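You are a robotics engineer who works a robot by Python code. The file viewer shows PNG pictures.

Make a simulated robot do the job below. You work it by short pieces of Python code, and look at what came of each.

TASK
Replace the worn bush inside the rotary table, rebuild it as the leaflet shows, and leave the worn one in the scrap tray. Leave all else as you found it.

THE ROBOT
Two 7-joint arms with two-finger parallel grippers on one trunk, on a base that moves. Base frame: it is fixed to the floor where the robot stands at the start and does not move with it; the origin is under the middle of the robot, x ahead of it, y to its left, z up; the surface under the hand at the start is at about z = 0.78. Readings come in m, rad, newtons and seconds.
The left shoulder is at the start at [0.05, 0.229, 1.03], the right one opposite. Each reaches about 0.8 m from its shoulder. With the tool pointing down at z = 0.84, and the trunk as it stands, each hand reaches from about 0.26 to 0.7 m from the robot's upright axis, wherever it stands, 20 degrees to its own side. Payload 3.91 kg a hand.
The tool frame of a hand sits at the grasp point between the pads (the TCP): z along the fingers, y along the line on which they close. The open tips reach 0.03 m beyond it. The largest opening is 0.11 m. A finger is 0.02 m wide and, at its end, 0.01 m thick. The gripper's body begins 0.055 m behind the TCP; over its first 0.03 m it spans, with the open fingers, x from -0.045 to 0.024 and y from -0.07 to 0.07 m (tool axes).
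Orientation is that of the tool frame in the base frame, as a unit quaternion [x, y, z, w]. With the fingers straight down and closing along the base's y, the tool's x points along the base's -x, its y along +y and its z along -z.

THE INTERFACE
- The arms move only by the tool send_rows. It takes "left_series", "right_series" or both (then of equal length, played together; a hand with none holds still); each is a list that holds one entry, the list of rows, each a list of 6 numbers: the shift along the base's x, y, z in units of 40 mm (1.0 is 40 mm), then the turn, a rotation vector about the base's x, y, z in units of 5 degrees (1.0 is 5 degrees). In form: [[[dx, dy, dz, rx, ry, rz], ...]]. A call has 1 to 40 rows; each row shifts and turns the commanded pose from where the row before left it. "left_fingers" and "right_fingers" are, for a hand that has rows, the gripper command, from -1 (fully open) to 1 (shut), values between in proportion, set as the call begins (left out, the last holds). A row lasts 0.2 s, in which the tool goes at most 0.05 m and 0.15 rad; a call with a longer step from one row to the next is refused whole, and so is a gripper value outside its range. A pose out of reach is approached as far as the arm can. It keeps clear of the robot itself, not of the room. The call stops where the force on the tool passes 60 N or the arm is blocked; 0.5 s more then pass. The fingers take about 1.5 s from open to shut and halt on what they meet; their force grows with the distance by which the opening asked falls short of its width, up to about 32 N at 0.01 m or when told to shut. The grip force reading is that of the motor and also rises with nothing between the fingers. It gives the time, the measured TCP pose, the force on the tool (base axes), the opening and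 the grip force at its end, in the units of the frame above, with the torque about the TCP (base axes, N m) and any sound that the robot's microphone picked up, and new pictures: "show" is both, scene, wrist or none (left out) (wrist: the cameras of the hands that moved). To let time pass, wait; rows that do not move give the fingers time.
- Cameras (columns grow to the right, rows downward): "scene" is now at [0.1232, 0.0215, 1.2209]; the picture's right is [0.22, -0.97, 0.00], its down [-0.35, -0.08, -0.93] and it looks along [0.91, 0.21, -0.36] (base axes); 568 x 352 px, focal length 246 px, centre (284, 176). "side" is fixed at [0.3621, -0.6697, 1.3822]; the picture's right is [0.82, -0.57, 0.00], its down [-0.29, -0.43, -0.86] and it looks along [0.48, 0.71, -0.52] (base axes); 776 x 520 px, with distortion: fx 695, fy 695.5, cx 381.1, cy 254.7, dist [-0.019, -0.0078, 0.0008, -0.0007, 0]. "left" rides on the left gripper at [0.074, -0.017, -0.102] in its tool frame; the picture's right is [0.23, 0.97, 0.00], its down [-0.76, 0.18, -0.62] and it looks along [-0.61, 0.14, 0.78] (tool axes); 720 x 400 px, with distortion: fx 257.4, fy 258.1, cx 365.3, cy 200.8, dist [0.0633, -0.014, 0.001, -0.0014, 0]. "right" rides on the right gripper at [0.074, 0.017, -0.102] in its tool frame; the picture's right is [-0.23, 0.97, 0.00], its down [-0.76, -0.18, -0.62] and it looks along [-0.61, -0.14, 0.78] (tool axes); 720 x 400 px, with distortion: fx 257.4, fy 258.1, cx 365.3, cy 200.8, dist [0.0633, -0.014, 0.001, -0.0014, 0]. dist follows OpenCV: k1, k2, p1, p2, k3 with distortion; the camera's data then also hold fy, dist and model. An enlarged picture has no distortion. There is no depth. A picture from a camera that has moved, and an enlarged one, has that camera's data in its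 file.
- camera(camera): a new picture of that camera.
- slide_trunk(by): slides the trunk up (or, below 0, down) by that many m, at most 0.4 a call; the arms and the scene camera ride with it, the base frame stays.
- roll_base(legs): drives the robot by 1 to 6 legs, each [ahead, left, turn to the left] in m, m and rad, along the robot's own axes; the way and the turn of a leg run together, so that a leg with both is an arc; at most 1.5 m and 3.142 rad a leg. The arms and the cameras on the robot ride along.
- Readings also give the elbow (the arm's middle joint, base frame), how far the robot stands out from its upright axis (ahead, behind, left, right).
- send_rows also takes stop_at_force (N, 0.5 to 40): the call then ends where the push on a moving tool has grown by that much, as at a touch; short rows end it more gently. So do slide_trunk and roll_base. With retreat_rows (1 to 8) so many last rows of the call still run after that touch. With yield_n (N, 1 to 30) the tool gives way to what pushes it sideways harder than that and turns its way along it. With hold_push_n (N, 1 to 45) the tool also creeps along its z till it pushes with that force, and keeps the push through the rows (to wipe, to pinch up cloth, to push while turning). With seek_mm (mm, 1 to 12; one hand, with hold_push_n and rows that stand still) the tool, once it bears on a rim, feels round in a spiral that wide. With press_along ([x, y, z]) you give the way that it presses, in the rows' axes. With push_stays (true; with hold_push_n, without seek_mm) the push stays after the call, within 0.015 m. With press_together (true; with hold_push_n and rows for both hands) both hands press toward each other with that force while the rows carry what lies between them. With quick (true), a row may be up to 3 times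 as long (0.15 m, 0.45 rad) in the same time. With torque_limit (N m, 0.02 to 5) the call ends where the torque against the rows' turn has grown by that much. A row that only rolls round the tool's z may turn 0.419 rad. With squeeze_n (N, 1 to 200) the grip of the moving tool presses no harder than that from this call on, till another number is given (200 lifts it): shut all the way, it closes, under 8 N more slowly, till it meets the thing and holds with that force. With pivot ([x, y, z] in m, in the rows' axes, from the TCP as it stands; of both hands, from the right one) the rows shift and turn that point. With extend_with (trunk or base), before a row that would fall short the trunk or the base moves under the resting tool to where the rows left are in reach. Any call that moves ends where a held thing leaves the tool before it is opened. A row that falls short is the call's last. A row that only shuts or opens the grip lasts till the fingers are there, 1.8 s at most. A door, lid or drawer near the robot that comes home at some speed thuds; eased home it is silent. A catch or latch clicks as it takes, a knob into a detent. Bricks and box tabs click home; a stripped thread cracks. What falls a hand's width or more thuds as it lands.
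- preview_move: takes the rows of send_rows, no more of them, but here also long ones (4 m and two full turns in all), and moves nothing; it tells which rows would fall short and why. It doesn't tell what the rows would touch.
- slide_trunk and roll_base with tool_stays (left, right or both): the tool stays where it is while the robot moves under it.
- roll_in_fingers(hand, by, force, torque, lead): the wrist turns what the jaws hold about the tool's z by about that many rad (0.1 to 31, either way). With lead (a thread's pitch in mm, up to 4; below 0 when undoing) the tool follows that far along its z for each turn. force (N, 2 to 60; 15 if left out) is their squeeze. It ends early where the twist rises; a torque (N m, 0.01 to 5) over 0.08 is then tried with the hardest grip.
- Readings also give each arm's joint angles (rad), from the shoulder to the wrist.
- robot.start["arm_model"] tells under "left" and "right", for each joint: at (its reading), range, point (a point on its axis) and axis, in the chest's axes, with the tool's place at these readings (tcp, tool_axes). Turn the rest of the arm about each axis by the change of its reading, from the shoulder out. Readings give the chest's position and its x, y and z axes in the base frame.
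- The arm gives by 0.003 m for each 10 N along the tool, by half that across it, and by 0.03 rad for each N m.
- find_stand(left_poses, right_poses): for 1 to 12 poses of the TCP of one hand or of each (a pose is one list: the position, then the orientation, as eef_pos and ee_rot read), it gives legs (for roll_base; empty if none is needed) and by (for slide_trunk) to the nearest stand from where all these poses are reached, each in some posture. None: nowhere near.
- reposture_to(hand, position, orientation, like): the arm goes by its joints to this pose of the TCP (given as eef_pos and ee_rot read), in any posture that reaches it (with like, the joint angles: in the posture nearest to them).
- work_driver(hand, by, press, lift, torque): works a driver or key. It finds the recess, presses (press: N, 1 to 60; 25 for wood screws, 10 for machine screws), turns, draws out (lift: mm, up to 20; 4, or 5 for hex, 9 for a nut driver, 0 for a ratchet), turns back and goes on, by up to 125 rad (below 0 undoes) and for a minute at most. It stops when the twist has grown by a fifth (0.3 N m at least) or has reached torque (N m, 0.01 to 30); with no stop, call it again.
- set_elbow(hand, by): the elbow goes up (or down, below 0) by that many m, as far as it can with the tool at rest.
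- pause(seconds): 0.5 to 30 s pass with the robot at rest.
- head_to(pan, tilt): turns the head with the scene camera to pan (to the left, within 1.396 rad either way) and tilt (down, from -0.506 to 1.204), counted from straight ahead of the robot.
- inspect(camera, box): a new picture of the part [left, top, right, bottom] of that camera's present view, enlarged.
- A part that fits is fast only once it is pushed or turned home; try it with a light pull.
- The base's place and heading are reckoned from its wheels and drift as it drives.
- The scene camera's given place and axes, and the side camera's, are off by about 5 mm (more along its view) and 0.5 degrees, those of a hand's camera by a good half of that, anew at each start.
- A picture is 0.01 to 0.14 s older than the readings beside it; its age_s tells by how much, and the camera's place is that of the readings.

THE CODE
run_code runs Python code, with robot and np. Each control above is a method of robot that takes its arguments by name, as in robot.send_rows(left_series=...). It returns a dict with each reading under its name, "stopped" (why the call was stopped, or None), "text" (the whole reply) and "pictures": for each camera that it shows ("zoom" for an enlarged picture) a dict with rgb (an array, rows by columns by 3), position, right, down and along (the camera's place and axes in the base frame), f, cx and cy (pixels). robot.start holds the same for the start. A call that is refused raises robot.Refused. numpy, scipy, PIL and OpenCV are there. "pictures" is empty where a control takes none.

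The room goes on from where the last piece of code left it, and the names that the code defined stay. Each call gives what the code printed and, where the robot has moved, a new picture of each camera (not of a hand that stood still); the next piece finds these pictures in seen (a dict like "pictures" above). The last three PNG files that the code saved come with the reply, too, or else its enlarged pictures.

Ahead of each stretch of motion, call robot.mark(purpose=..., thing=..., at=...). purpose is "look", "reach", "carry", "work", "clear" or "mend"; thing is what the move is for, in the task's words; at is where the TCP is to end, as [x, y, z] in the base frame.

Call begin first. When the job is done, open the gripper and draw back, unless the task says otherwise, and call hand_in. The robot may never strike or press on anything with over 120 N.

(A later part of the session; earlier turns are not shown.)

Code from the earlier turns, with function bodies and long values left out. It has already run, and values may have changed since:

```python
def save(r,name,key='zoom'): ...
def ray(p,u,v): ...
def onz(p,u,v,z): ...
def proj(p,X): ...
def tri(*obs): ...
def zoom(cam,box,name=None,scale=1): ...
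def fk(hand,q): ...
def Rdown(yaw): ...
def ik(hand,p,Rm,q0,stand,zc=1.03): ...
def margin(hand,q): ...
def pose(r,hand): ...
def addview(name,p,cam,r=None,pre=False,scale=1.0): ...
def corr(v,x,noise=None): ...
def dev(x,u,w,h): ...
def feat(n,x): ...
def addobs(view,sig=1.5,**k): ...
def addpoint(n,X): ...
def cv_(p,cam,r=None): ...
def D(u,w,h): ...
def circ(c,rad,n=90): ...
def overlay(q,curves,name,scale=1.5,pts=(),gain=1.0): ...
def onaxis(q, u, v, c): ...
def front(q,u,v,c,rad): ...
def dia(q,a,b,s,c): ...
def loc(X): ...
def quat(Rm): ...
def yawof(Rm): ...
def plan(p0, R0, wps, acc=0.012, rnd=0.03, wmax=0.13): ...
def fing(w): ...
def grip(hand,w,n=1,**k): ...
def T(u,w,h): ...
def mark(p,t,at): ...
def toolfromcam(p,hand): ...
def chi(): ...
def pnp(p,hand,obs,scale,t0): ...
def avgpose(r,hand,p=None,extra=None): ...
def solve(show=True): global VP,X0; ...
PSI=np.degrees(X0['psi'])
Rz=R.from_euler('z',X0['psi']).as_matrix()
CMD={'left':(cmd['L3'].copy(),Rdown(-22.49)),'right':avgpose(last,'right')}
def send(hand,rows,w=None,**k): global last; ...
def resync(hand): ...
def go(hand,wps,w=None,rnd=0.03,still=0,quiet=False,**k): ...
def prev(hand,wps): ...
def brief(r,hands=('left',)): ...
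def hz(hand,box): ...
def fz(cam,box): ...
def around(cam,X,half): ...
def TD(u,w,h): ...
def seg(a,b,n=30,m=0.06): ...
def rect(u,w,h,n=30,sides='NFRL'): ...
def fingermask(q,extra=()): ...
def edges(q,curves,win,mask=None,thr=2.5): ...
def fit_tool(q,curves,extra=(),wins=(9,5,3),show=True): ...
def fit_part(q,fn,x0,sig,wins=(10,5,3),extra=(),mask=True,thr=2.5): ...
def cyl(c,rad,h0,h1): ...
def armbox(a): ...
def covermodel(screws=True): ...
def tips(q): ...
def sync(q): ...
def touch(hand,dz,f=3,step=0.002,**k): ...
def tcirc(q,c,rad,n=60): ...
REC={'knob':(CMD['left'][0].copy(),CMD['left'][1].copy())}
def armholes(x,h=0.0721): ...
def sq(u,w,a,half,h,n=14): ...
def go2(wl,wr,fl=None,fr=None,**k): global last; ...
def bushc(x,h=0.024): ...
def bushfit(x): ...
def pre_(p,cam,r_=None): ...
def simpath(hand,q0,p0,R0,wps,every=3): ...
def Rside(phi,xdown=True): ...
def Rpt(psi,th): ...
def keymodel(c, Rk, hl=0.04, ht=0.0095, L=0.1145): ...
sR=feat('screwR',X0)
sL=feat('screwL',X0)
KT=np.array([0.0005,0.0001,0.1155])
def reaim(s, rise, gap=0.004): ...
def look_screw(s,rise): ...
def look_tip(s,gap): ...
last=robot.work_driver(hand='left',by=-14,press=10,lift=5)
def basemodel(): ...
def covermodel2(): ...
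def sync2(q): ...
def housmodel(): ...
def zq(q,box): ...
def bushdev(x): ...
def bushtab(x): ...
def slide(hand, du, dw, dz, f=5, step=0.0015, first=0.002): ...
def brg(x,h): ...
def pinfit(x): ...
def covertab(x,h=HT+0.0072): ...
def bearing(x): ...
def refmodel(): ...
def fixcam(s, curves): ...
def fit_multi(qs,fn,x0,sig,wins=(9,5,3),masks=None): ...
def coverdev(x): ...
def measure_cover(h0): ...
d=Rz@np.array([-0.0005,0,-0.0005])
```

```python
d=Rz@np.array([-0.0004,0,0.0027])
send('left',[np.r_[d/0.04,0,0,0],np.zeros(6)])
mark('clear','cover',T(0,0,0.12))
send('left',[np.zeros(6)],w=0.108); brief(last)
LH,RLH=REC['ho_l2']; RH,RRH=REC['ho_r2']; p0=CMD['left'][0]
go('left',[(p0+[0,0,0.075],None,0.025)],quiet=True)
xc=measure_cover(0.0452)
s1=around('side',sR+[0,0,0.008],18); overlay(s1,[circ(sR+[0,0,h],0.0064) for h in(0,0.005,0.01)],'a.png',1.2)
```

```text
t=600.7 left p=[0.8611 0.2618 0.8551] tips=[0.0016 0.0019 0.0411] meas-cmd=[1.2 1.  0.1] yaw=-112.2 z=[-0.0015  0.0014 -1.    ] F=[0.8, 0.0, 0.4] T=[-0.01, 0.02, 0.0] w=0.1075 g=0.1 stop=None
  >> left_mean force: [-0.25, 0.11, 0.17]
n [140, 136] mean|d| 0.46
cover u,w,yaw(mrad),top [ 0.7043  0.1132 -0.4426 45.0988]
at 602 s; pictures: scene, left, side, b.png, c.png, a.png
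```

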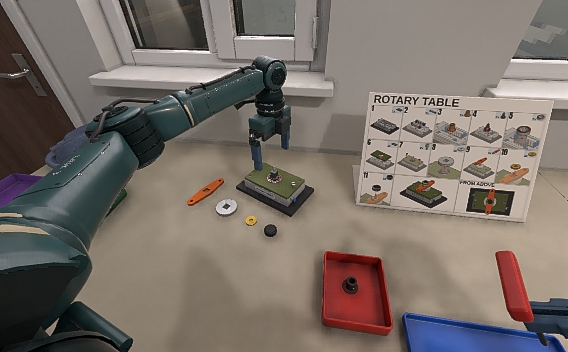

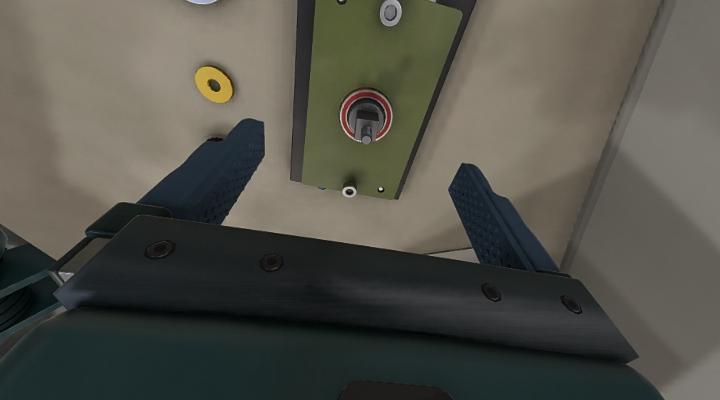

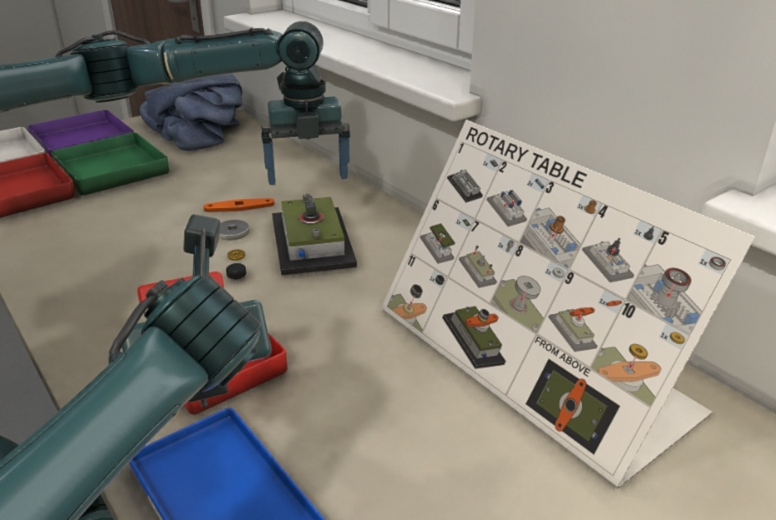

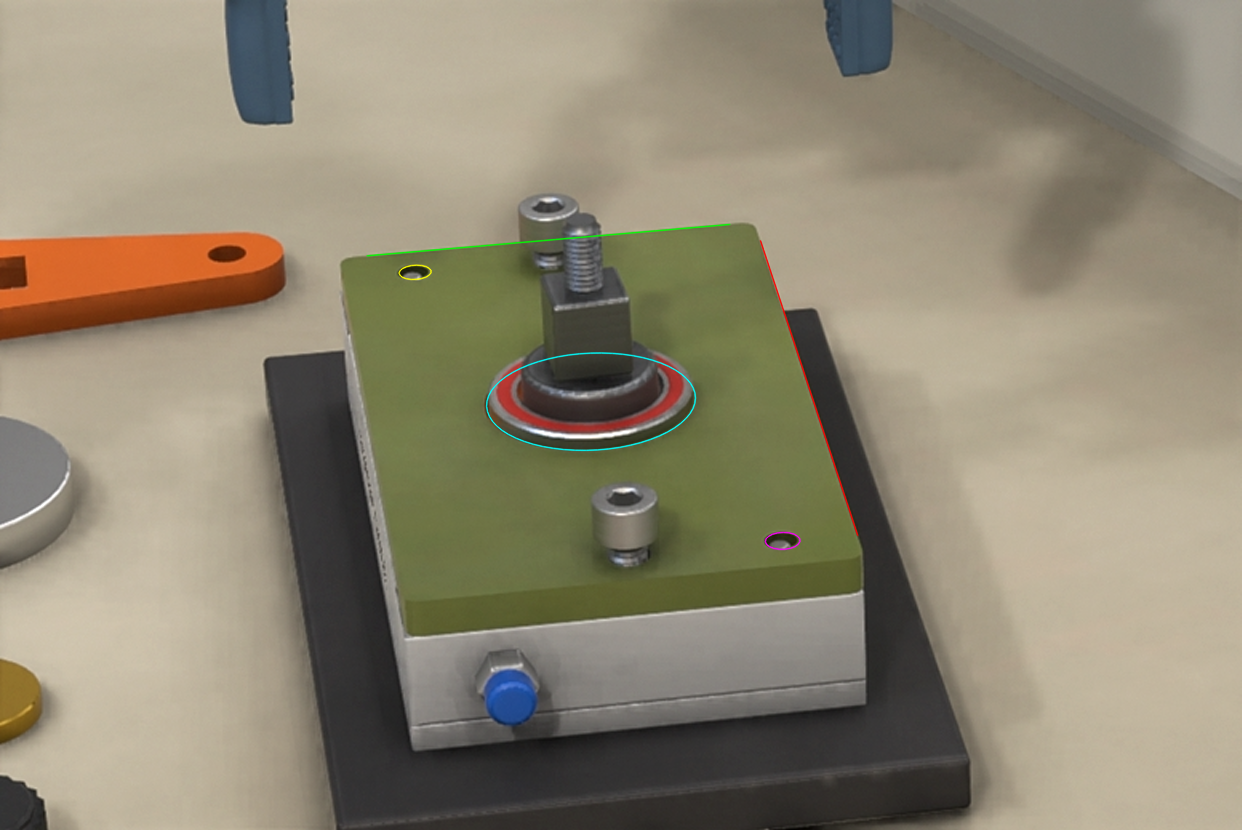

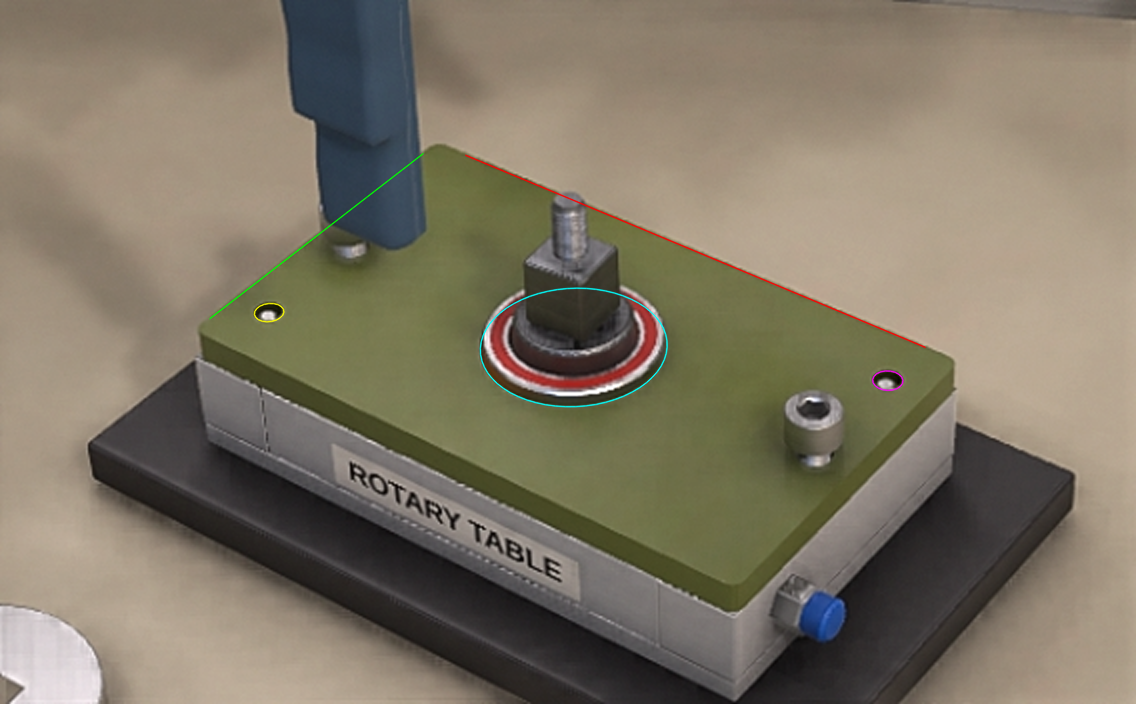

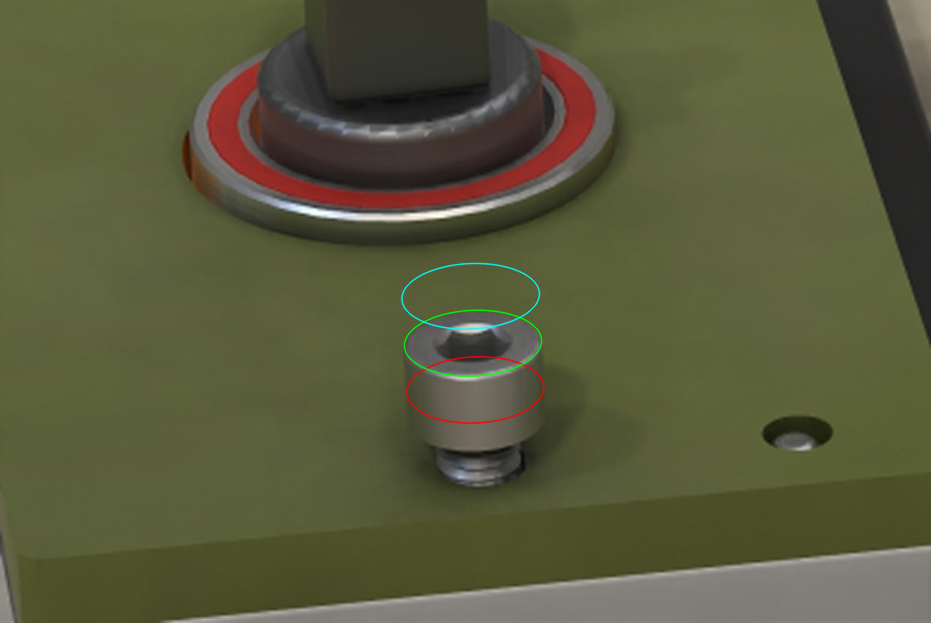

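```python
p0=CMD['left'][0]
wl=[(T(-0.04,-0.03,0.19),Rdown(PSI-55),0.035),(LH-RLH[:,2]*0.085,RLH,0.035)]
wr=[(RH-RRH[:,0]*0.03,RRH,0.02),(RH,None,0.012)]
prev('left',wl); prev('right',wr)
mark('reach','handle of the hex key',LH)
go2(wl,wr,fl=0.048)
tp,tR=avgpose(last,'right',None,CMD['right'][0]); kc=tp+tR@np.array([0.0583,0,0.0228]); Rk=np.array([np.cross(tR[:,2],-tR[:,0]),tR[:,2],-tR[:,0]]).T
ql=hz('left',[280,30,460,190]); overlay(ql,keymodel(kc,Rk,ht=0.009),'a.png',1.5)
qr=hz('right',[220,0,560,260]); overlay(qr,keymodel(kc,Rk),'b.png',1.5)
print(Rk.T@RLH, Rk.T@(LH-kc))
```

```text
17 every row is in reach
15 every row is in reach
t=605.8 left p=[0.6845 0.1394 1.0969] tips=[-0.1116 -0.1979  0.2899] meas-cmd=[-0.8  0.4 -1. ] yaw=-13.0 z=[-0.1485 -0.623  -0.768 ] F=[-0.1, 0.1, -0.3] T=[0.01, -0.01, -0.04] w=0.0482 g=0.0 stop=None
t=605.8 right p=[0.6573 0.0303 1.0015] tips=[-0.1017 -0.2674  0.1983] meas-cmd=[-2.3 -0.4  1.2] yaw=-103.1 z=[ 0.1739  0.7471 -0.6416] F=[0.1, 0.1, 0.3] T=[-0.04, 0.02, -0.01] w=0.0049 g=32.0 stop=None
[[ 1.     -0.0001 -0.0006]
 [ 0.0001  1.      0.0001]
 [ 0.0006 -0.0001  1.    ]] [-0.0017  0.0009 -0.0028]
at 606 s; pictures: scene, right, left, side, a.png, b.png
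```

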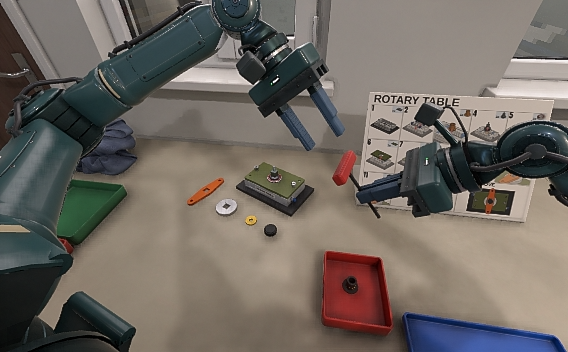

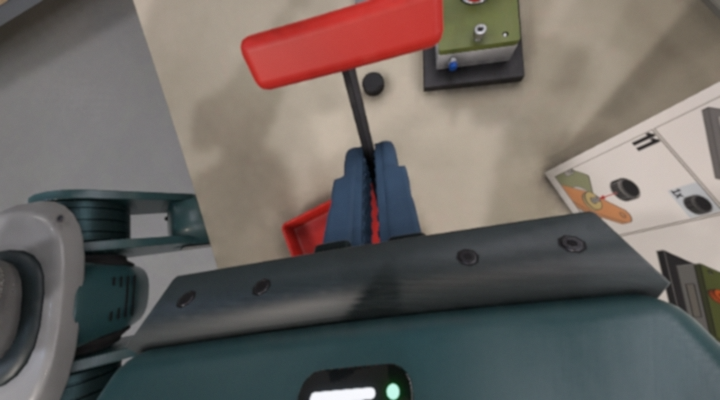

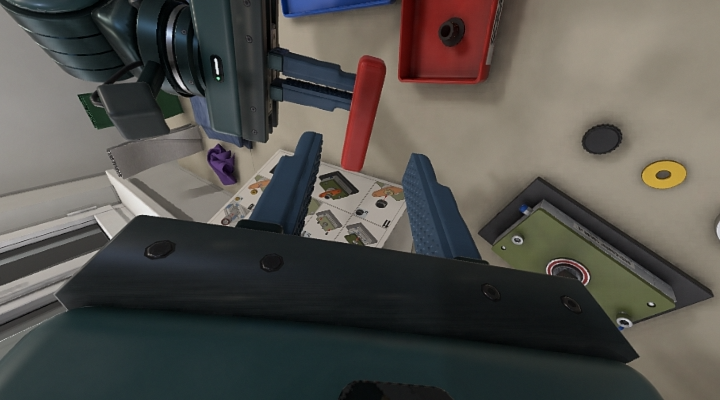

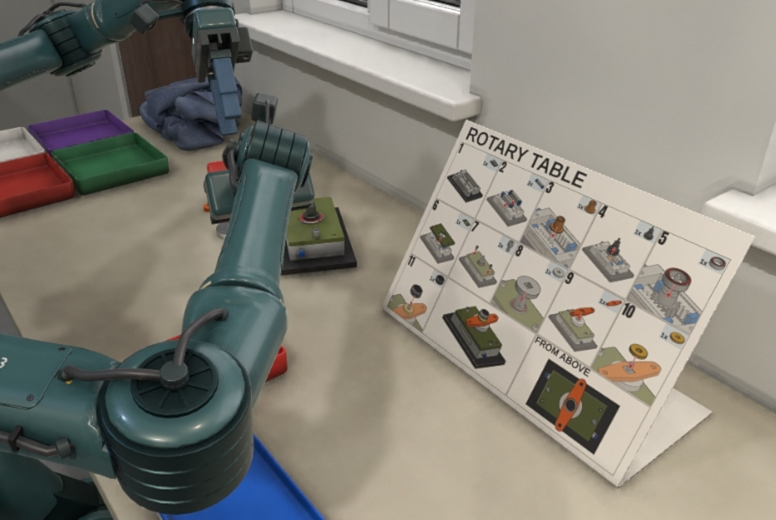

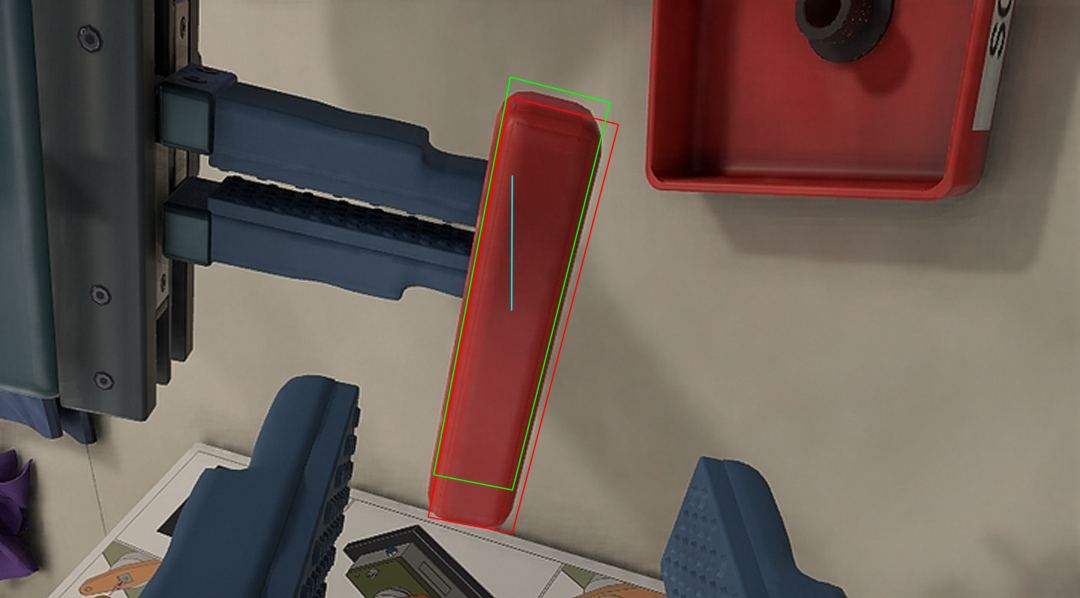

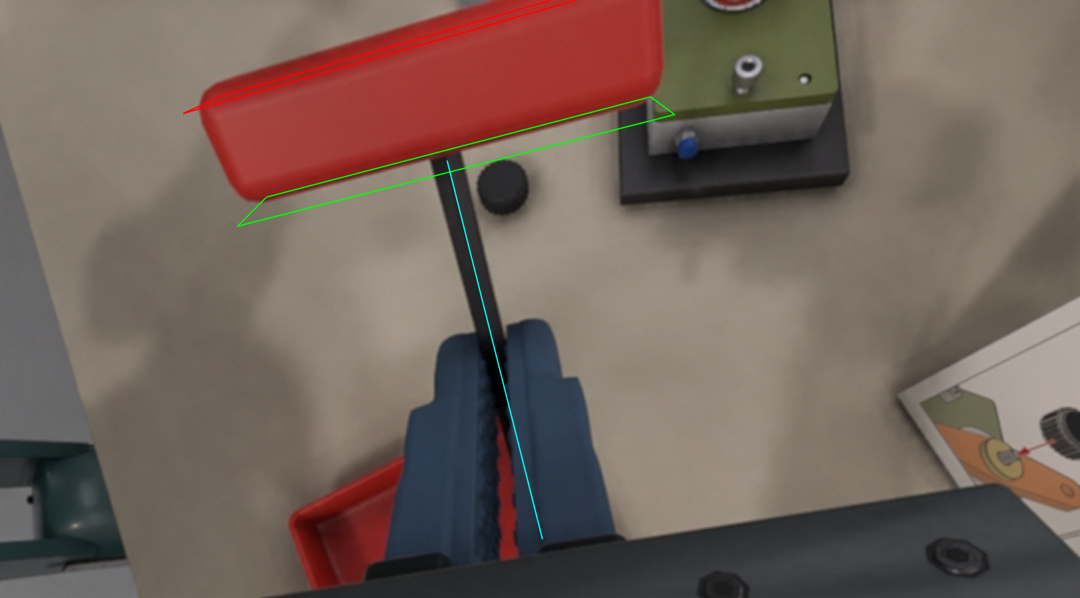

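```python
sync(ql)
tgt=kc-Rk[:,2]*0.003-Rk[:,1]*0.0005
mark('reach','hex key handle',tgt)
go('left',[(tgt-Rk[:,2]*0.02,None,0.02),(tgt,None,0.008)])
q=hz('left',[215,60,515,360])
tp,tR=q['tool']
print(tR.T@(kc-tp)*1e3)
overlay(q,keymodel(tp+tR@[0,0,.003],tR,ht=.009),'a.png',1.0)
```

```text
t=607.6 left p=[0.6723 0.0859 1.0344] tips=[-0.1024 -0.2519  0.2275] meas-cmd=[1.  1.4 0.7] yaw=-13.1 z=[-0.1491 -0.6222 -0.7685] F=[-0.4, 0.4, -0.8] T=[0.0, -0.02, 0.0] w=0.0482 g=0.1 stop=None
[0.7981 0.1791 3.845 ]
at 608 s; pictures: scene, left, side, a.png
```

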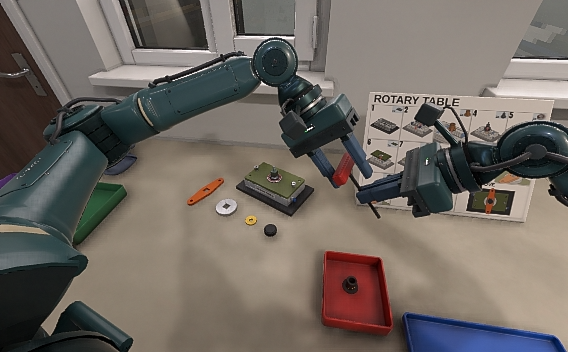

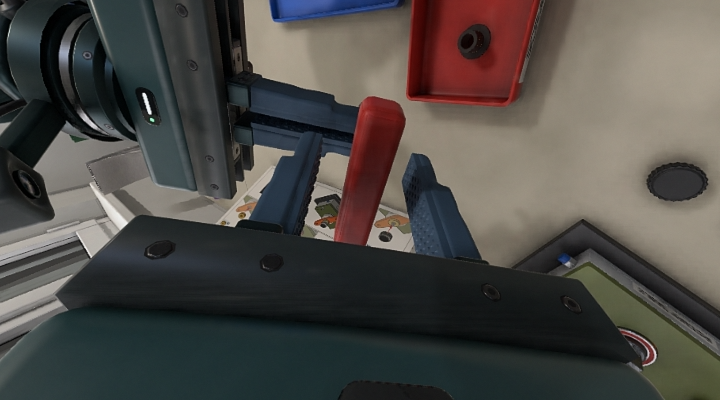

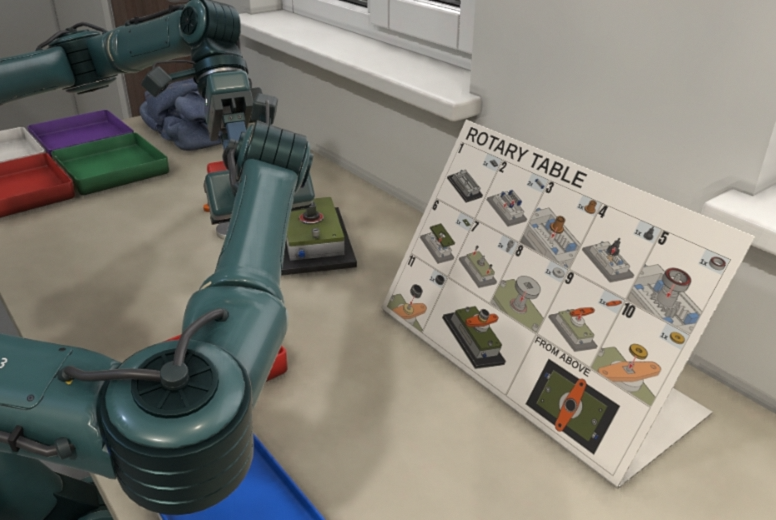

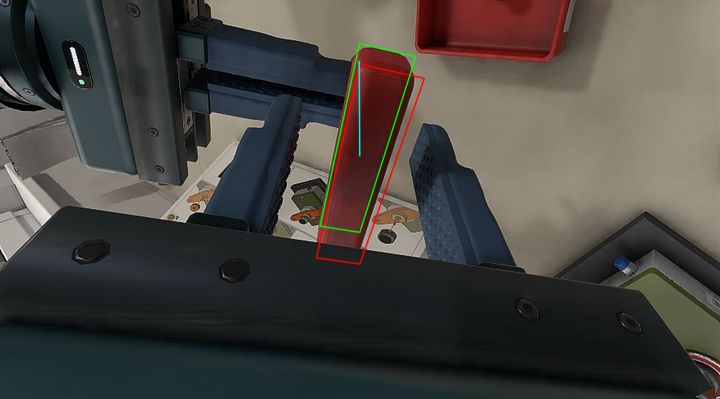

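```python
grip('left',0.0,3,squeeze_n=200)
REC['ho_l3']=CMD['left']; REC['ho_r3']=CMD['right']
brief(last,('left','right'))
q=hz('left',[215,60,515,360]); tp,tR=q['tool']
overlay(q,keymodel(tp+tR@[0,0,.003],tR,ht=.009),'a.png',1.0)
```

```text
t=608.9 left p=[0.6724 0.0857 1.0345] tips=[-0.1022 -0.252   0.2276] meas-cmd=[1.1 1.2 0.8] yaw=-13.1 z=[-0.1491 -0.6228 -0.768 ] F=[0.5, -0.4, 0.8] T=[-0.04, 0.02, 0.01] w=0.0174 g=31.7 stop=None
  >> left_mean force: [-0.08, -0.49, 0.23]
t=608.9 left p=[0.6724 0.0857 1.0345] tips=[-0.1022 -0.252   0.2276] meas-cmd=[1.1 1.2 0.8] yaw=-13.1 z=[-0.1491 -0.6228 -0.768 ] F=[0.5, -0.4, 0.8] T=[-0.04, 0.02, 0.01] w=0.0174 g=31.7 stop=None
t=608.9 right p=[0.6573 0.0303 1.0011] tips=[-0.1017 -0.2673  0.1979] meas-cmd=[-2.2 -0.4  0.8] yaw=-103.1 z=[ 0.1736  0.7467 -0.6421] F=[0.0, 1.3, -0.1] T=[-0.05, 0.0, 0.0] w=0.0049 g=32.1 stop=None
  >> left_mean force: [-0.08, -0.49, 0.23]
at 609 s; pictures: scene, left, side, a.png
```

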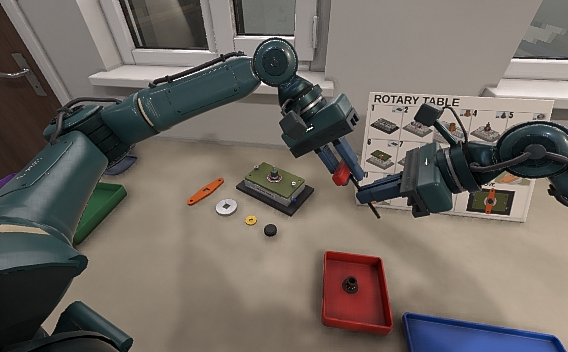

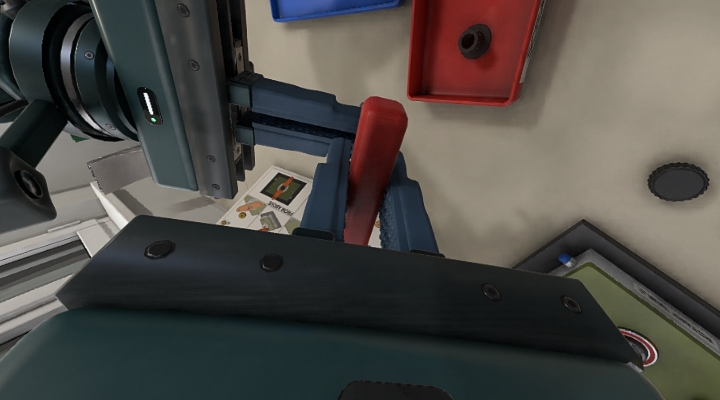

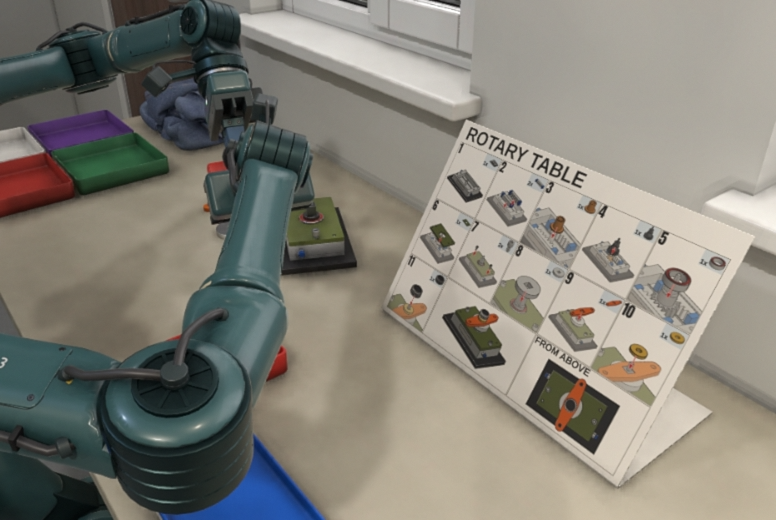

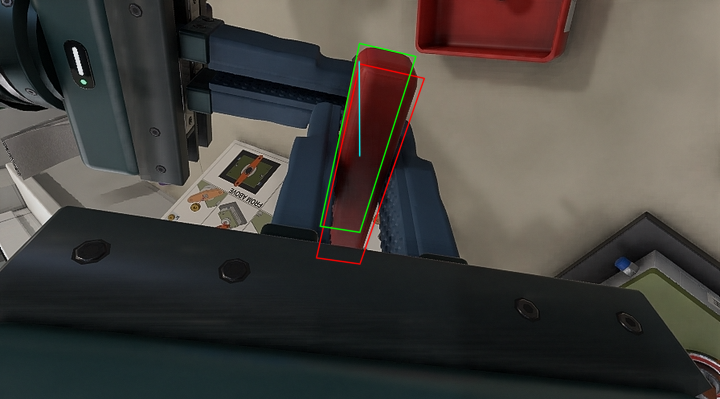

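```python
pr,Rr=CMD['right']
mark('clear','hex key',[0.53,-0.085,1.0])
grip('right',0.03)
go('right',[(pr-Rr[:,2]*0.05,None,0.02),(np.array([0.53,-0.085,1.0]),None,0.04)])
print(loc(sR),loc(sL),KT)
Rn=Rdown(PSI)
t1=sR+[0,0,0.005+0.008]-Rn@KT
print(t1, prev('left',[(t1+[0,0,0.06],Rn,0.04),(t1,None,0.015)]))
print(last['left_joint_angles'] if 'left_joint_angles' in last else [k for k in last.keys()])
```

```text
t=609.7 right p=[0.6591 0.0302 1.0015] tips=[-0.1001 -0.2667  0.1983] meas-cmd=[-0.6  0.3  1.2] yaw=-103.0 z=[ 0.1713  0.7469 -0.6424] F=[-0.3, -0.4, -0.7] T=[-0.02, 0.0, 0.0] w=0.0301 g=0.1 stop=None
  >> right_mean force: [0.2, 0.05, -0.23]
t=611.9 right p=[ 0.5286 -0.085   0.9999] tips=[-0.1765 -0.4231  0.1968] meas-cmd=[-1.3 -0.5 -0.1] yaw=-103.1 z=[ 0.1741  0.7476 -0.641 ] F=[-0.8, 0.1, 0.1] T=[-0.01, 0.03, 0.01] w=0.0301 g=0.0 stop=None
[ 0.     -0.0655  0.0531] [-0.      0.0655  0.0531] [0.0005 0.0001 0.1155]
12 every row is in reach
[0.8342 0.1999 0.9655] None
['stopped', 'text', 'time', 'left_eef_pos', 'left_ee_rot', 'left_contact_force', 'left_torque', 'left_width', 'left_gripper_force', 'left_joint angles', 'left_elbow', 'right_eef_pos', 'right_ee_rot', 'right_contact_force', 'right_torque', 'right_width', 'right_gripper_force', 'right_joint angles', 'right_elbow', "right joints allow a turn about the tool's z of", 'trunk travel left (down, up)', 'robot x, y, heading', 'stands out', 'chest position', 'chest axes', 'head pan, tilt', 'pictures']
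at 612 s; pictures: scene, right, side
```

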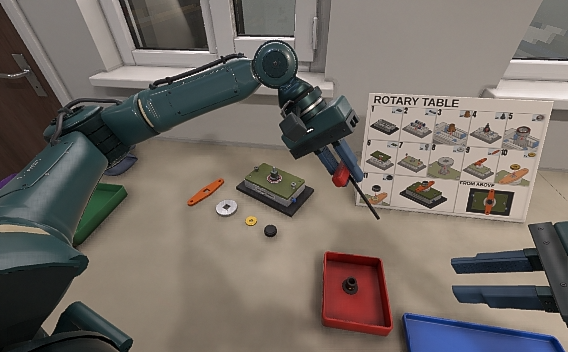

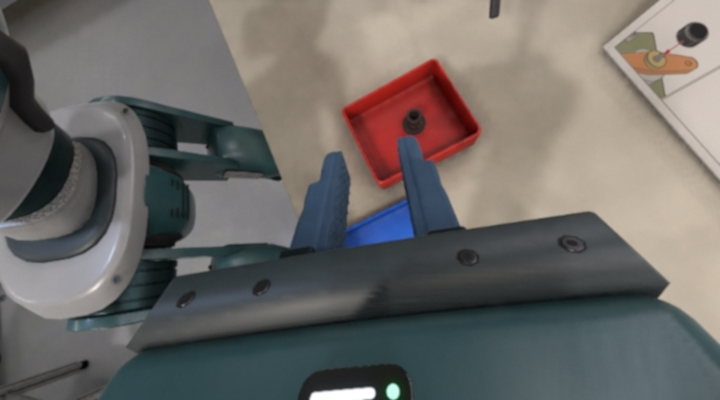

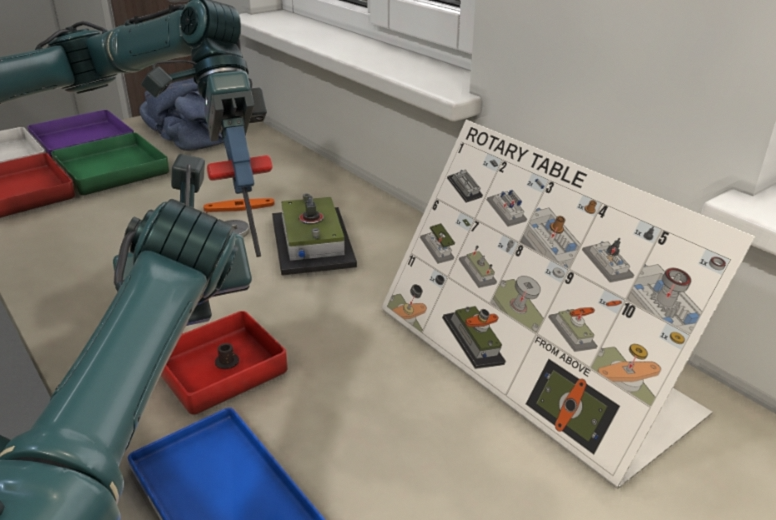

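```python
mark('carry','hex key to the right cover screw',t1)
go('left',[(t1+[0,0,0.05],Rn,0.04),(t1+[0,0,0.012],None,0.02),(t1,None,0.008)])
print(last['left_joint angles'],last['left_elbow'])
s1,s2=look_tip(sR+[0,0,0.005],0.008)
```

```text
t=614.6 left p=[0.8347 0.2014 0.9655] tips=[ 0.0003 -0.0638  0.1516] meas-cmd=[-0.2  1.6 -0. ] yaw=-22.6 z=[ 0.0009  0.0059 -1.    ] F=[0.3, -0.1, -0.2] T=[0.02, -0.01, -0.01] w=0.0174 g=31.2 stop=None
[1.581, 0.606, -1.45, 1.201, 1.527, -1.696, 0.431] [0.6197, 0.4025, 1.1207]
at 615 s; pictures: scene, left, side, a.png, b.png
```

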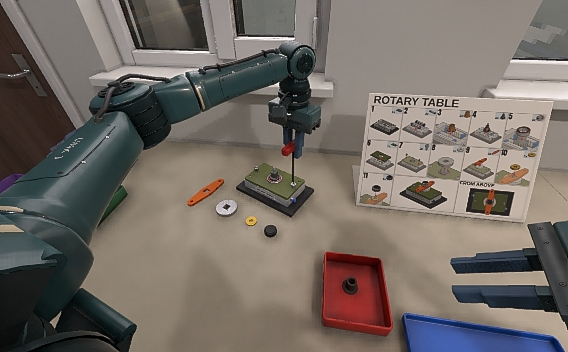

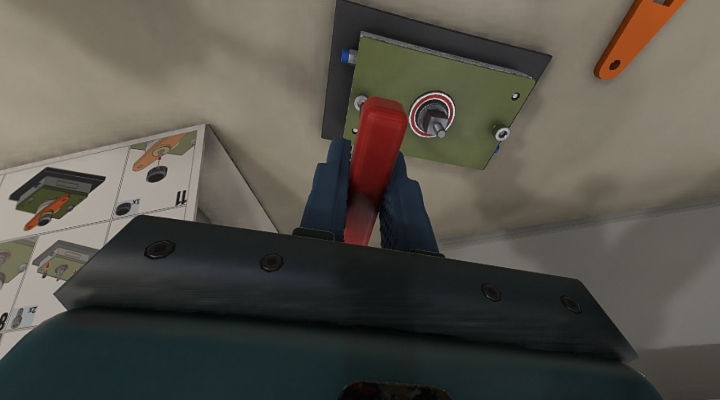

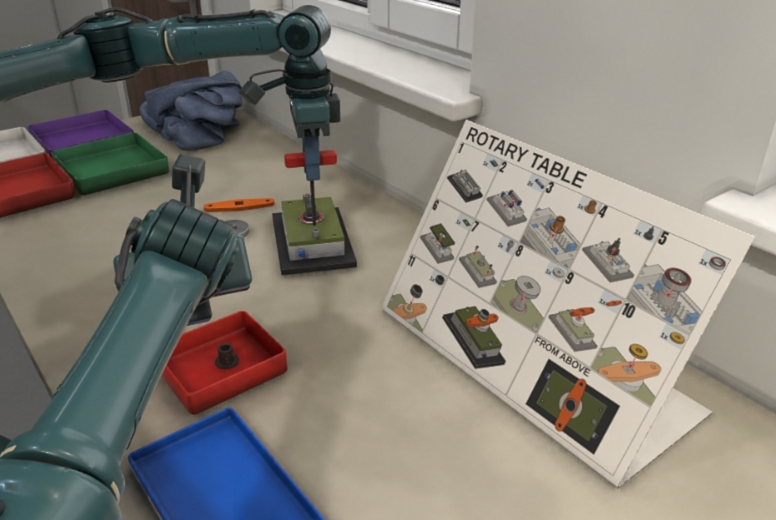

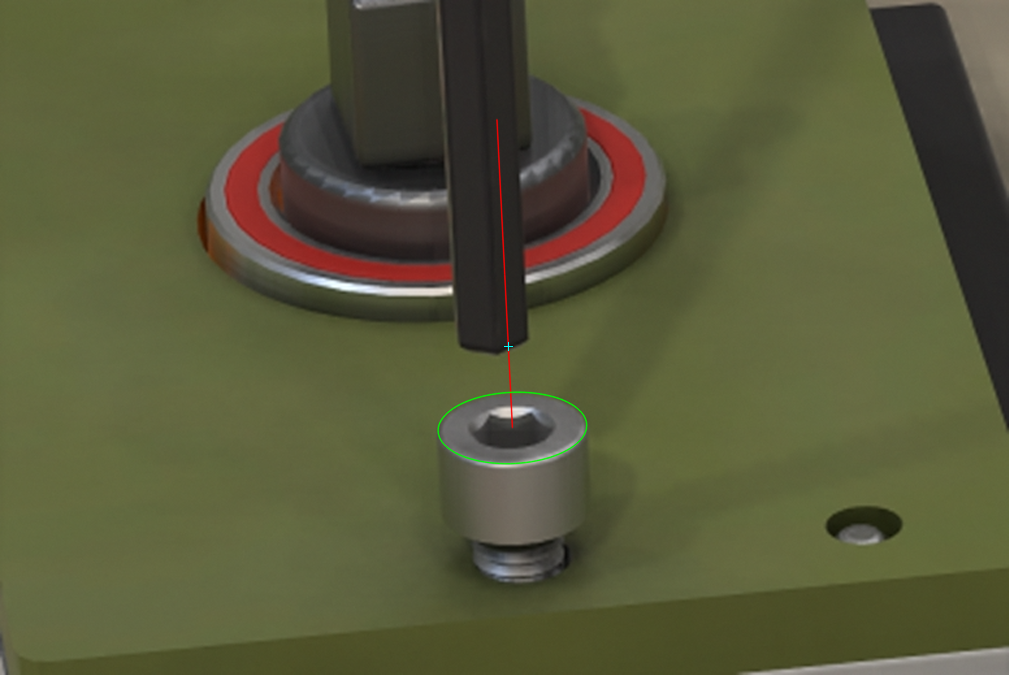

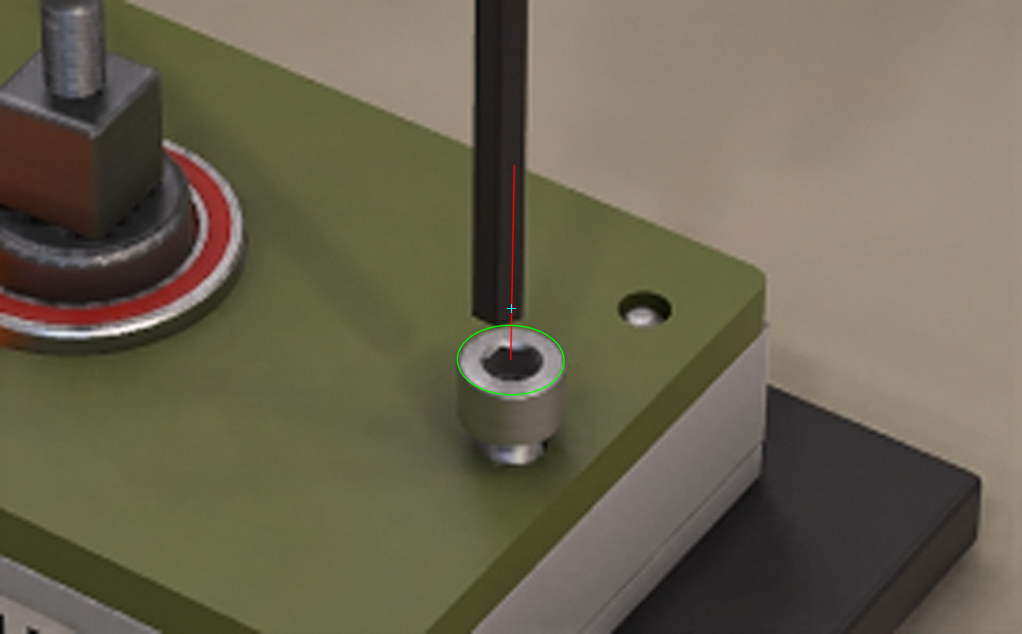

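```python
print(proj(s1,sR+[0,0,0.013])*1.3, proj(s2,sR+[0,0,0.013])*1.8)
```

```text
[[507.8473 345.8462]] [[511.1619 308.4276]]
at 615 s; pictures: none, as the robot has not moved
```

```python
X,res=tri((s1,493/1.3,339/1.3),(s2,497/1.8,310/1.8))
off=X-(sR+[0,0,0.005]); print(Rz.T@off*1e3,res)
tp,tR=avgpose(last,'left'); print('KT meas',tR.T@(X-tp)*1e3)
```

```text
[-1.2297  1.1804  8.1476] [0.1, 0.1]
KT meas [  1.3701  -0.9904 115.3495]
at 615 s; pictures: none, as the robot has not moved
```

```python
KT=np.array([0.0010,-0.0006,0.1154])
mark('work','right cover screw',CMD['left'][0]+[0,0,-0.012])
go('left',[(CMD['left'][0]+Rz@[0.0011,-0.0006,-0.0033],None,0.004)])
s1,s2=look_tip(sR+[0,0,0.005],0.0048)
```

```text
t=615.3 left p=[0.8353 0.1995 0.9619] tips=[ 0.0017 -0.0654  0.148 ] meas-cmd=[ 0.1  0.7 -0.3] yaw=-22.6 z=[ 0.0021  0.0054 -1.    ] F=[0.0, -0.3, 1.0] T=[0.02, 0.01, 0.01] w=0.0174 g=32.6 stop=None
at 615 s; pictures: scene, left, side, a.png, b.png
```

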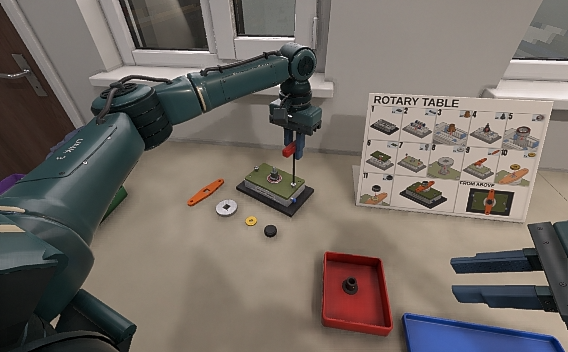

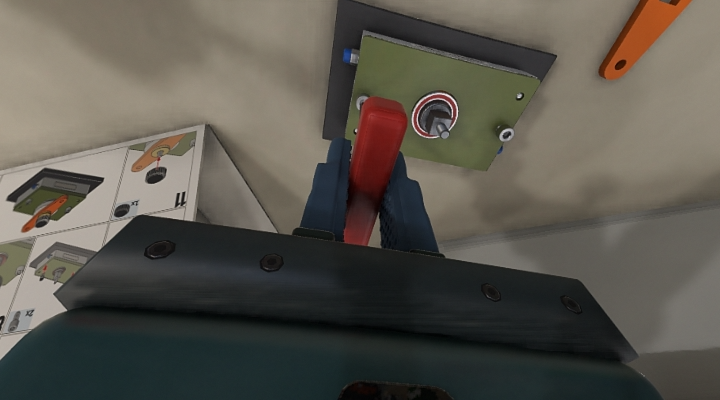

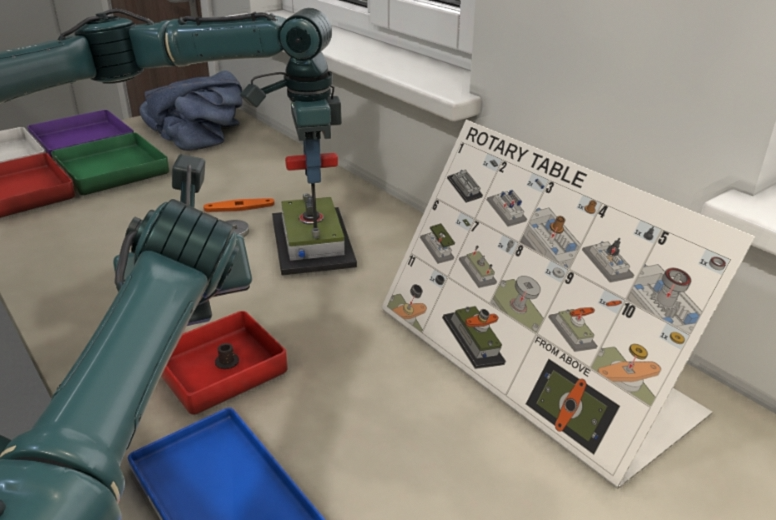

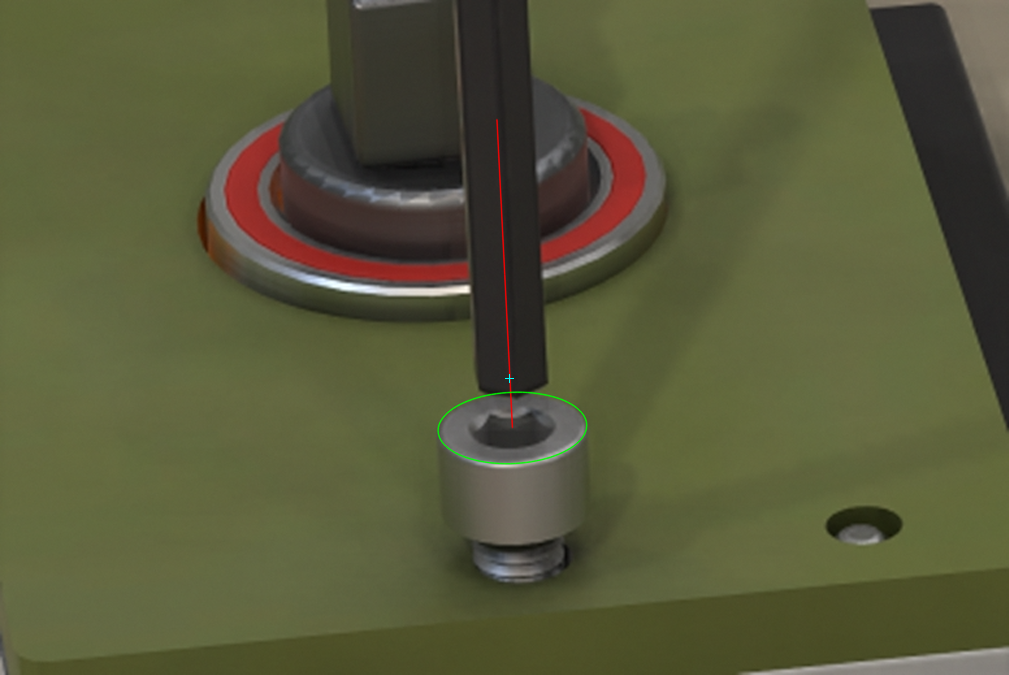

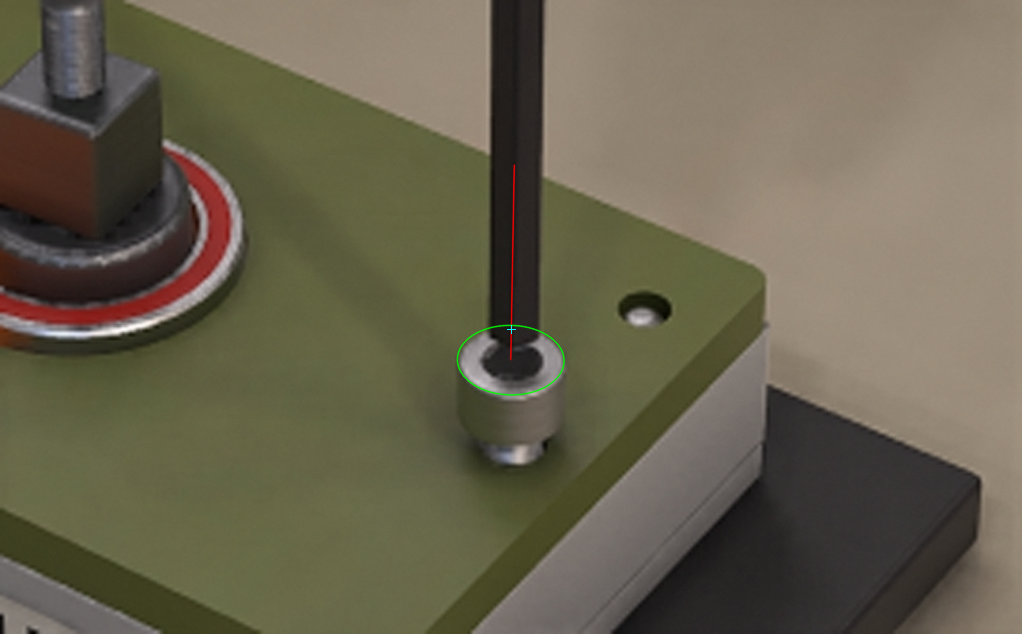

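```python
last=robot.work_driver(hand='left',by=32,press=10,lift=5)
print(last['text'][:900]); resync('left'); brief(last,('left',)); print(last['left_joint angles'],last['left_elbow'])
s1,s2=look_screw(sR,0.0025)
```

```text
time: 668.4
left_eef_pos: [0.8339, 0.2, 0.9609]
left_ee_rot: [1.0, 0.004, 0.014, -0.01]
left_contact_force: [-0.1, 0.5, -0.7]
left_torque: [0.01, 0.02, 0.04]
left_width: 0.0174
left_gripper_force: 32.7
left_joint angles: [1.447, 0.59, -1.223, 1.236, 1.344, -1.791, -2.304]
left_elbow: [0.6182, 0.4006, 1.0884]
right_eef_pos: [0.5288, -0.0836, 1.0007]
right_ee_rot: [0.71, 0.564, 0.33, -0.264]
right_contact_force: [-0.4, -0.8, -0.2]
right_torque: [-0.04, 0.0, -0.02]
right_width: 0.0301
right_gripper_force: 0.1
right_joint angles: [1.285, 1.161, -1.216, 2.265, -1.14, 0.955, -0.613]
right_elbow: [0.2859, -0.4367, 1.0788]
trunk travel left (down, up): [-0.334, 0.169]
robot x, y, heading: [0.2212, 0.1006, -0.231]
stands out: [0.665, 0.295, 0.456, 0.571]
chest position: [0.2203, 0.0984, 1.114]
chest axes: [[0.9731, -0.2305, 0.0], [0.2305, 0.9731, 0.0], [0.0, 0.0, 1.0]]
head pan, tilt: [0.45, 0.68
t=668.4 left p=[0.8334 0.2    0.961 ] tips=[ 0.0003 -0.065   0.1471] meas-cmd=[0. 0. 0.] yaw=-179.6 z=[ 0.0286  0.0187 -0.9994] F=[-0.1, 0.5, -0.7] T=[0.01, 0.02, 0.04] w=0.0174 g=32.7 stop=None
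  >> turned: 8.098
[1.447, 0.59, -1.223, 1.236, 1.344, -1.791, -2.304] [0.6182, 0.4006, 1.0884]
at 668 s; pictures: scene, left, side, a.png, b.png
```

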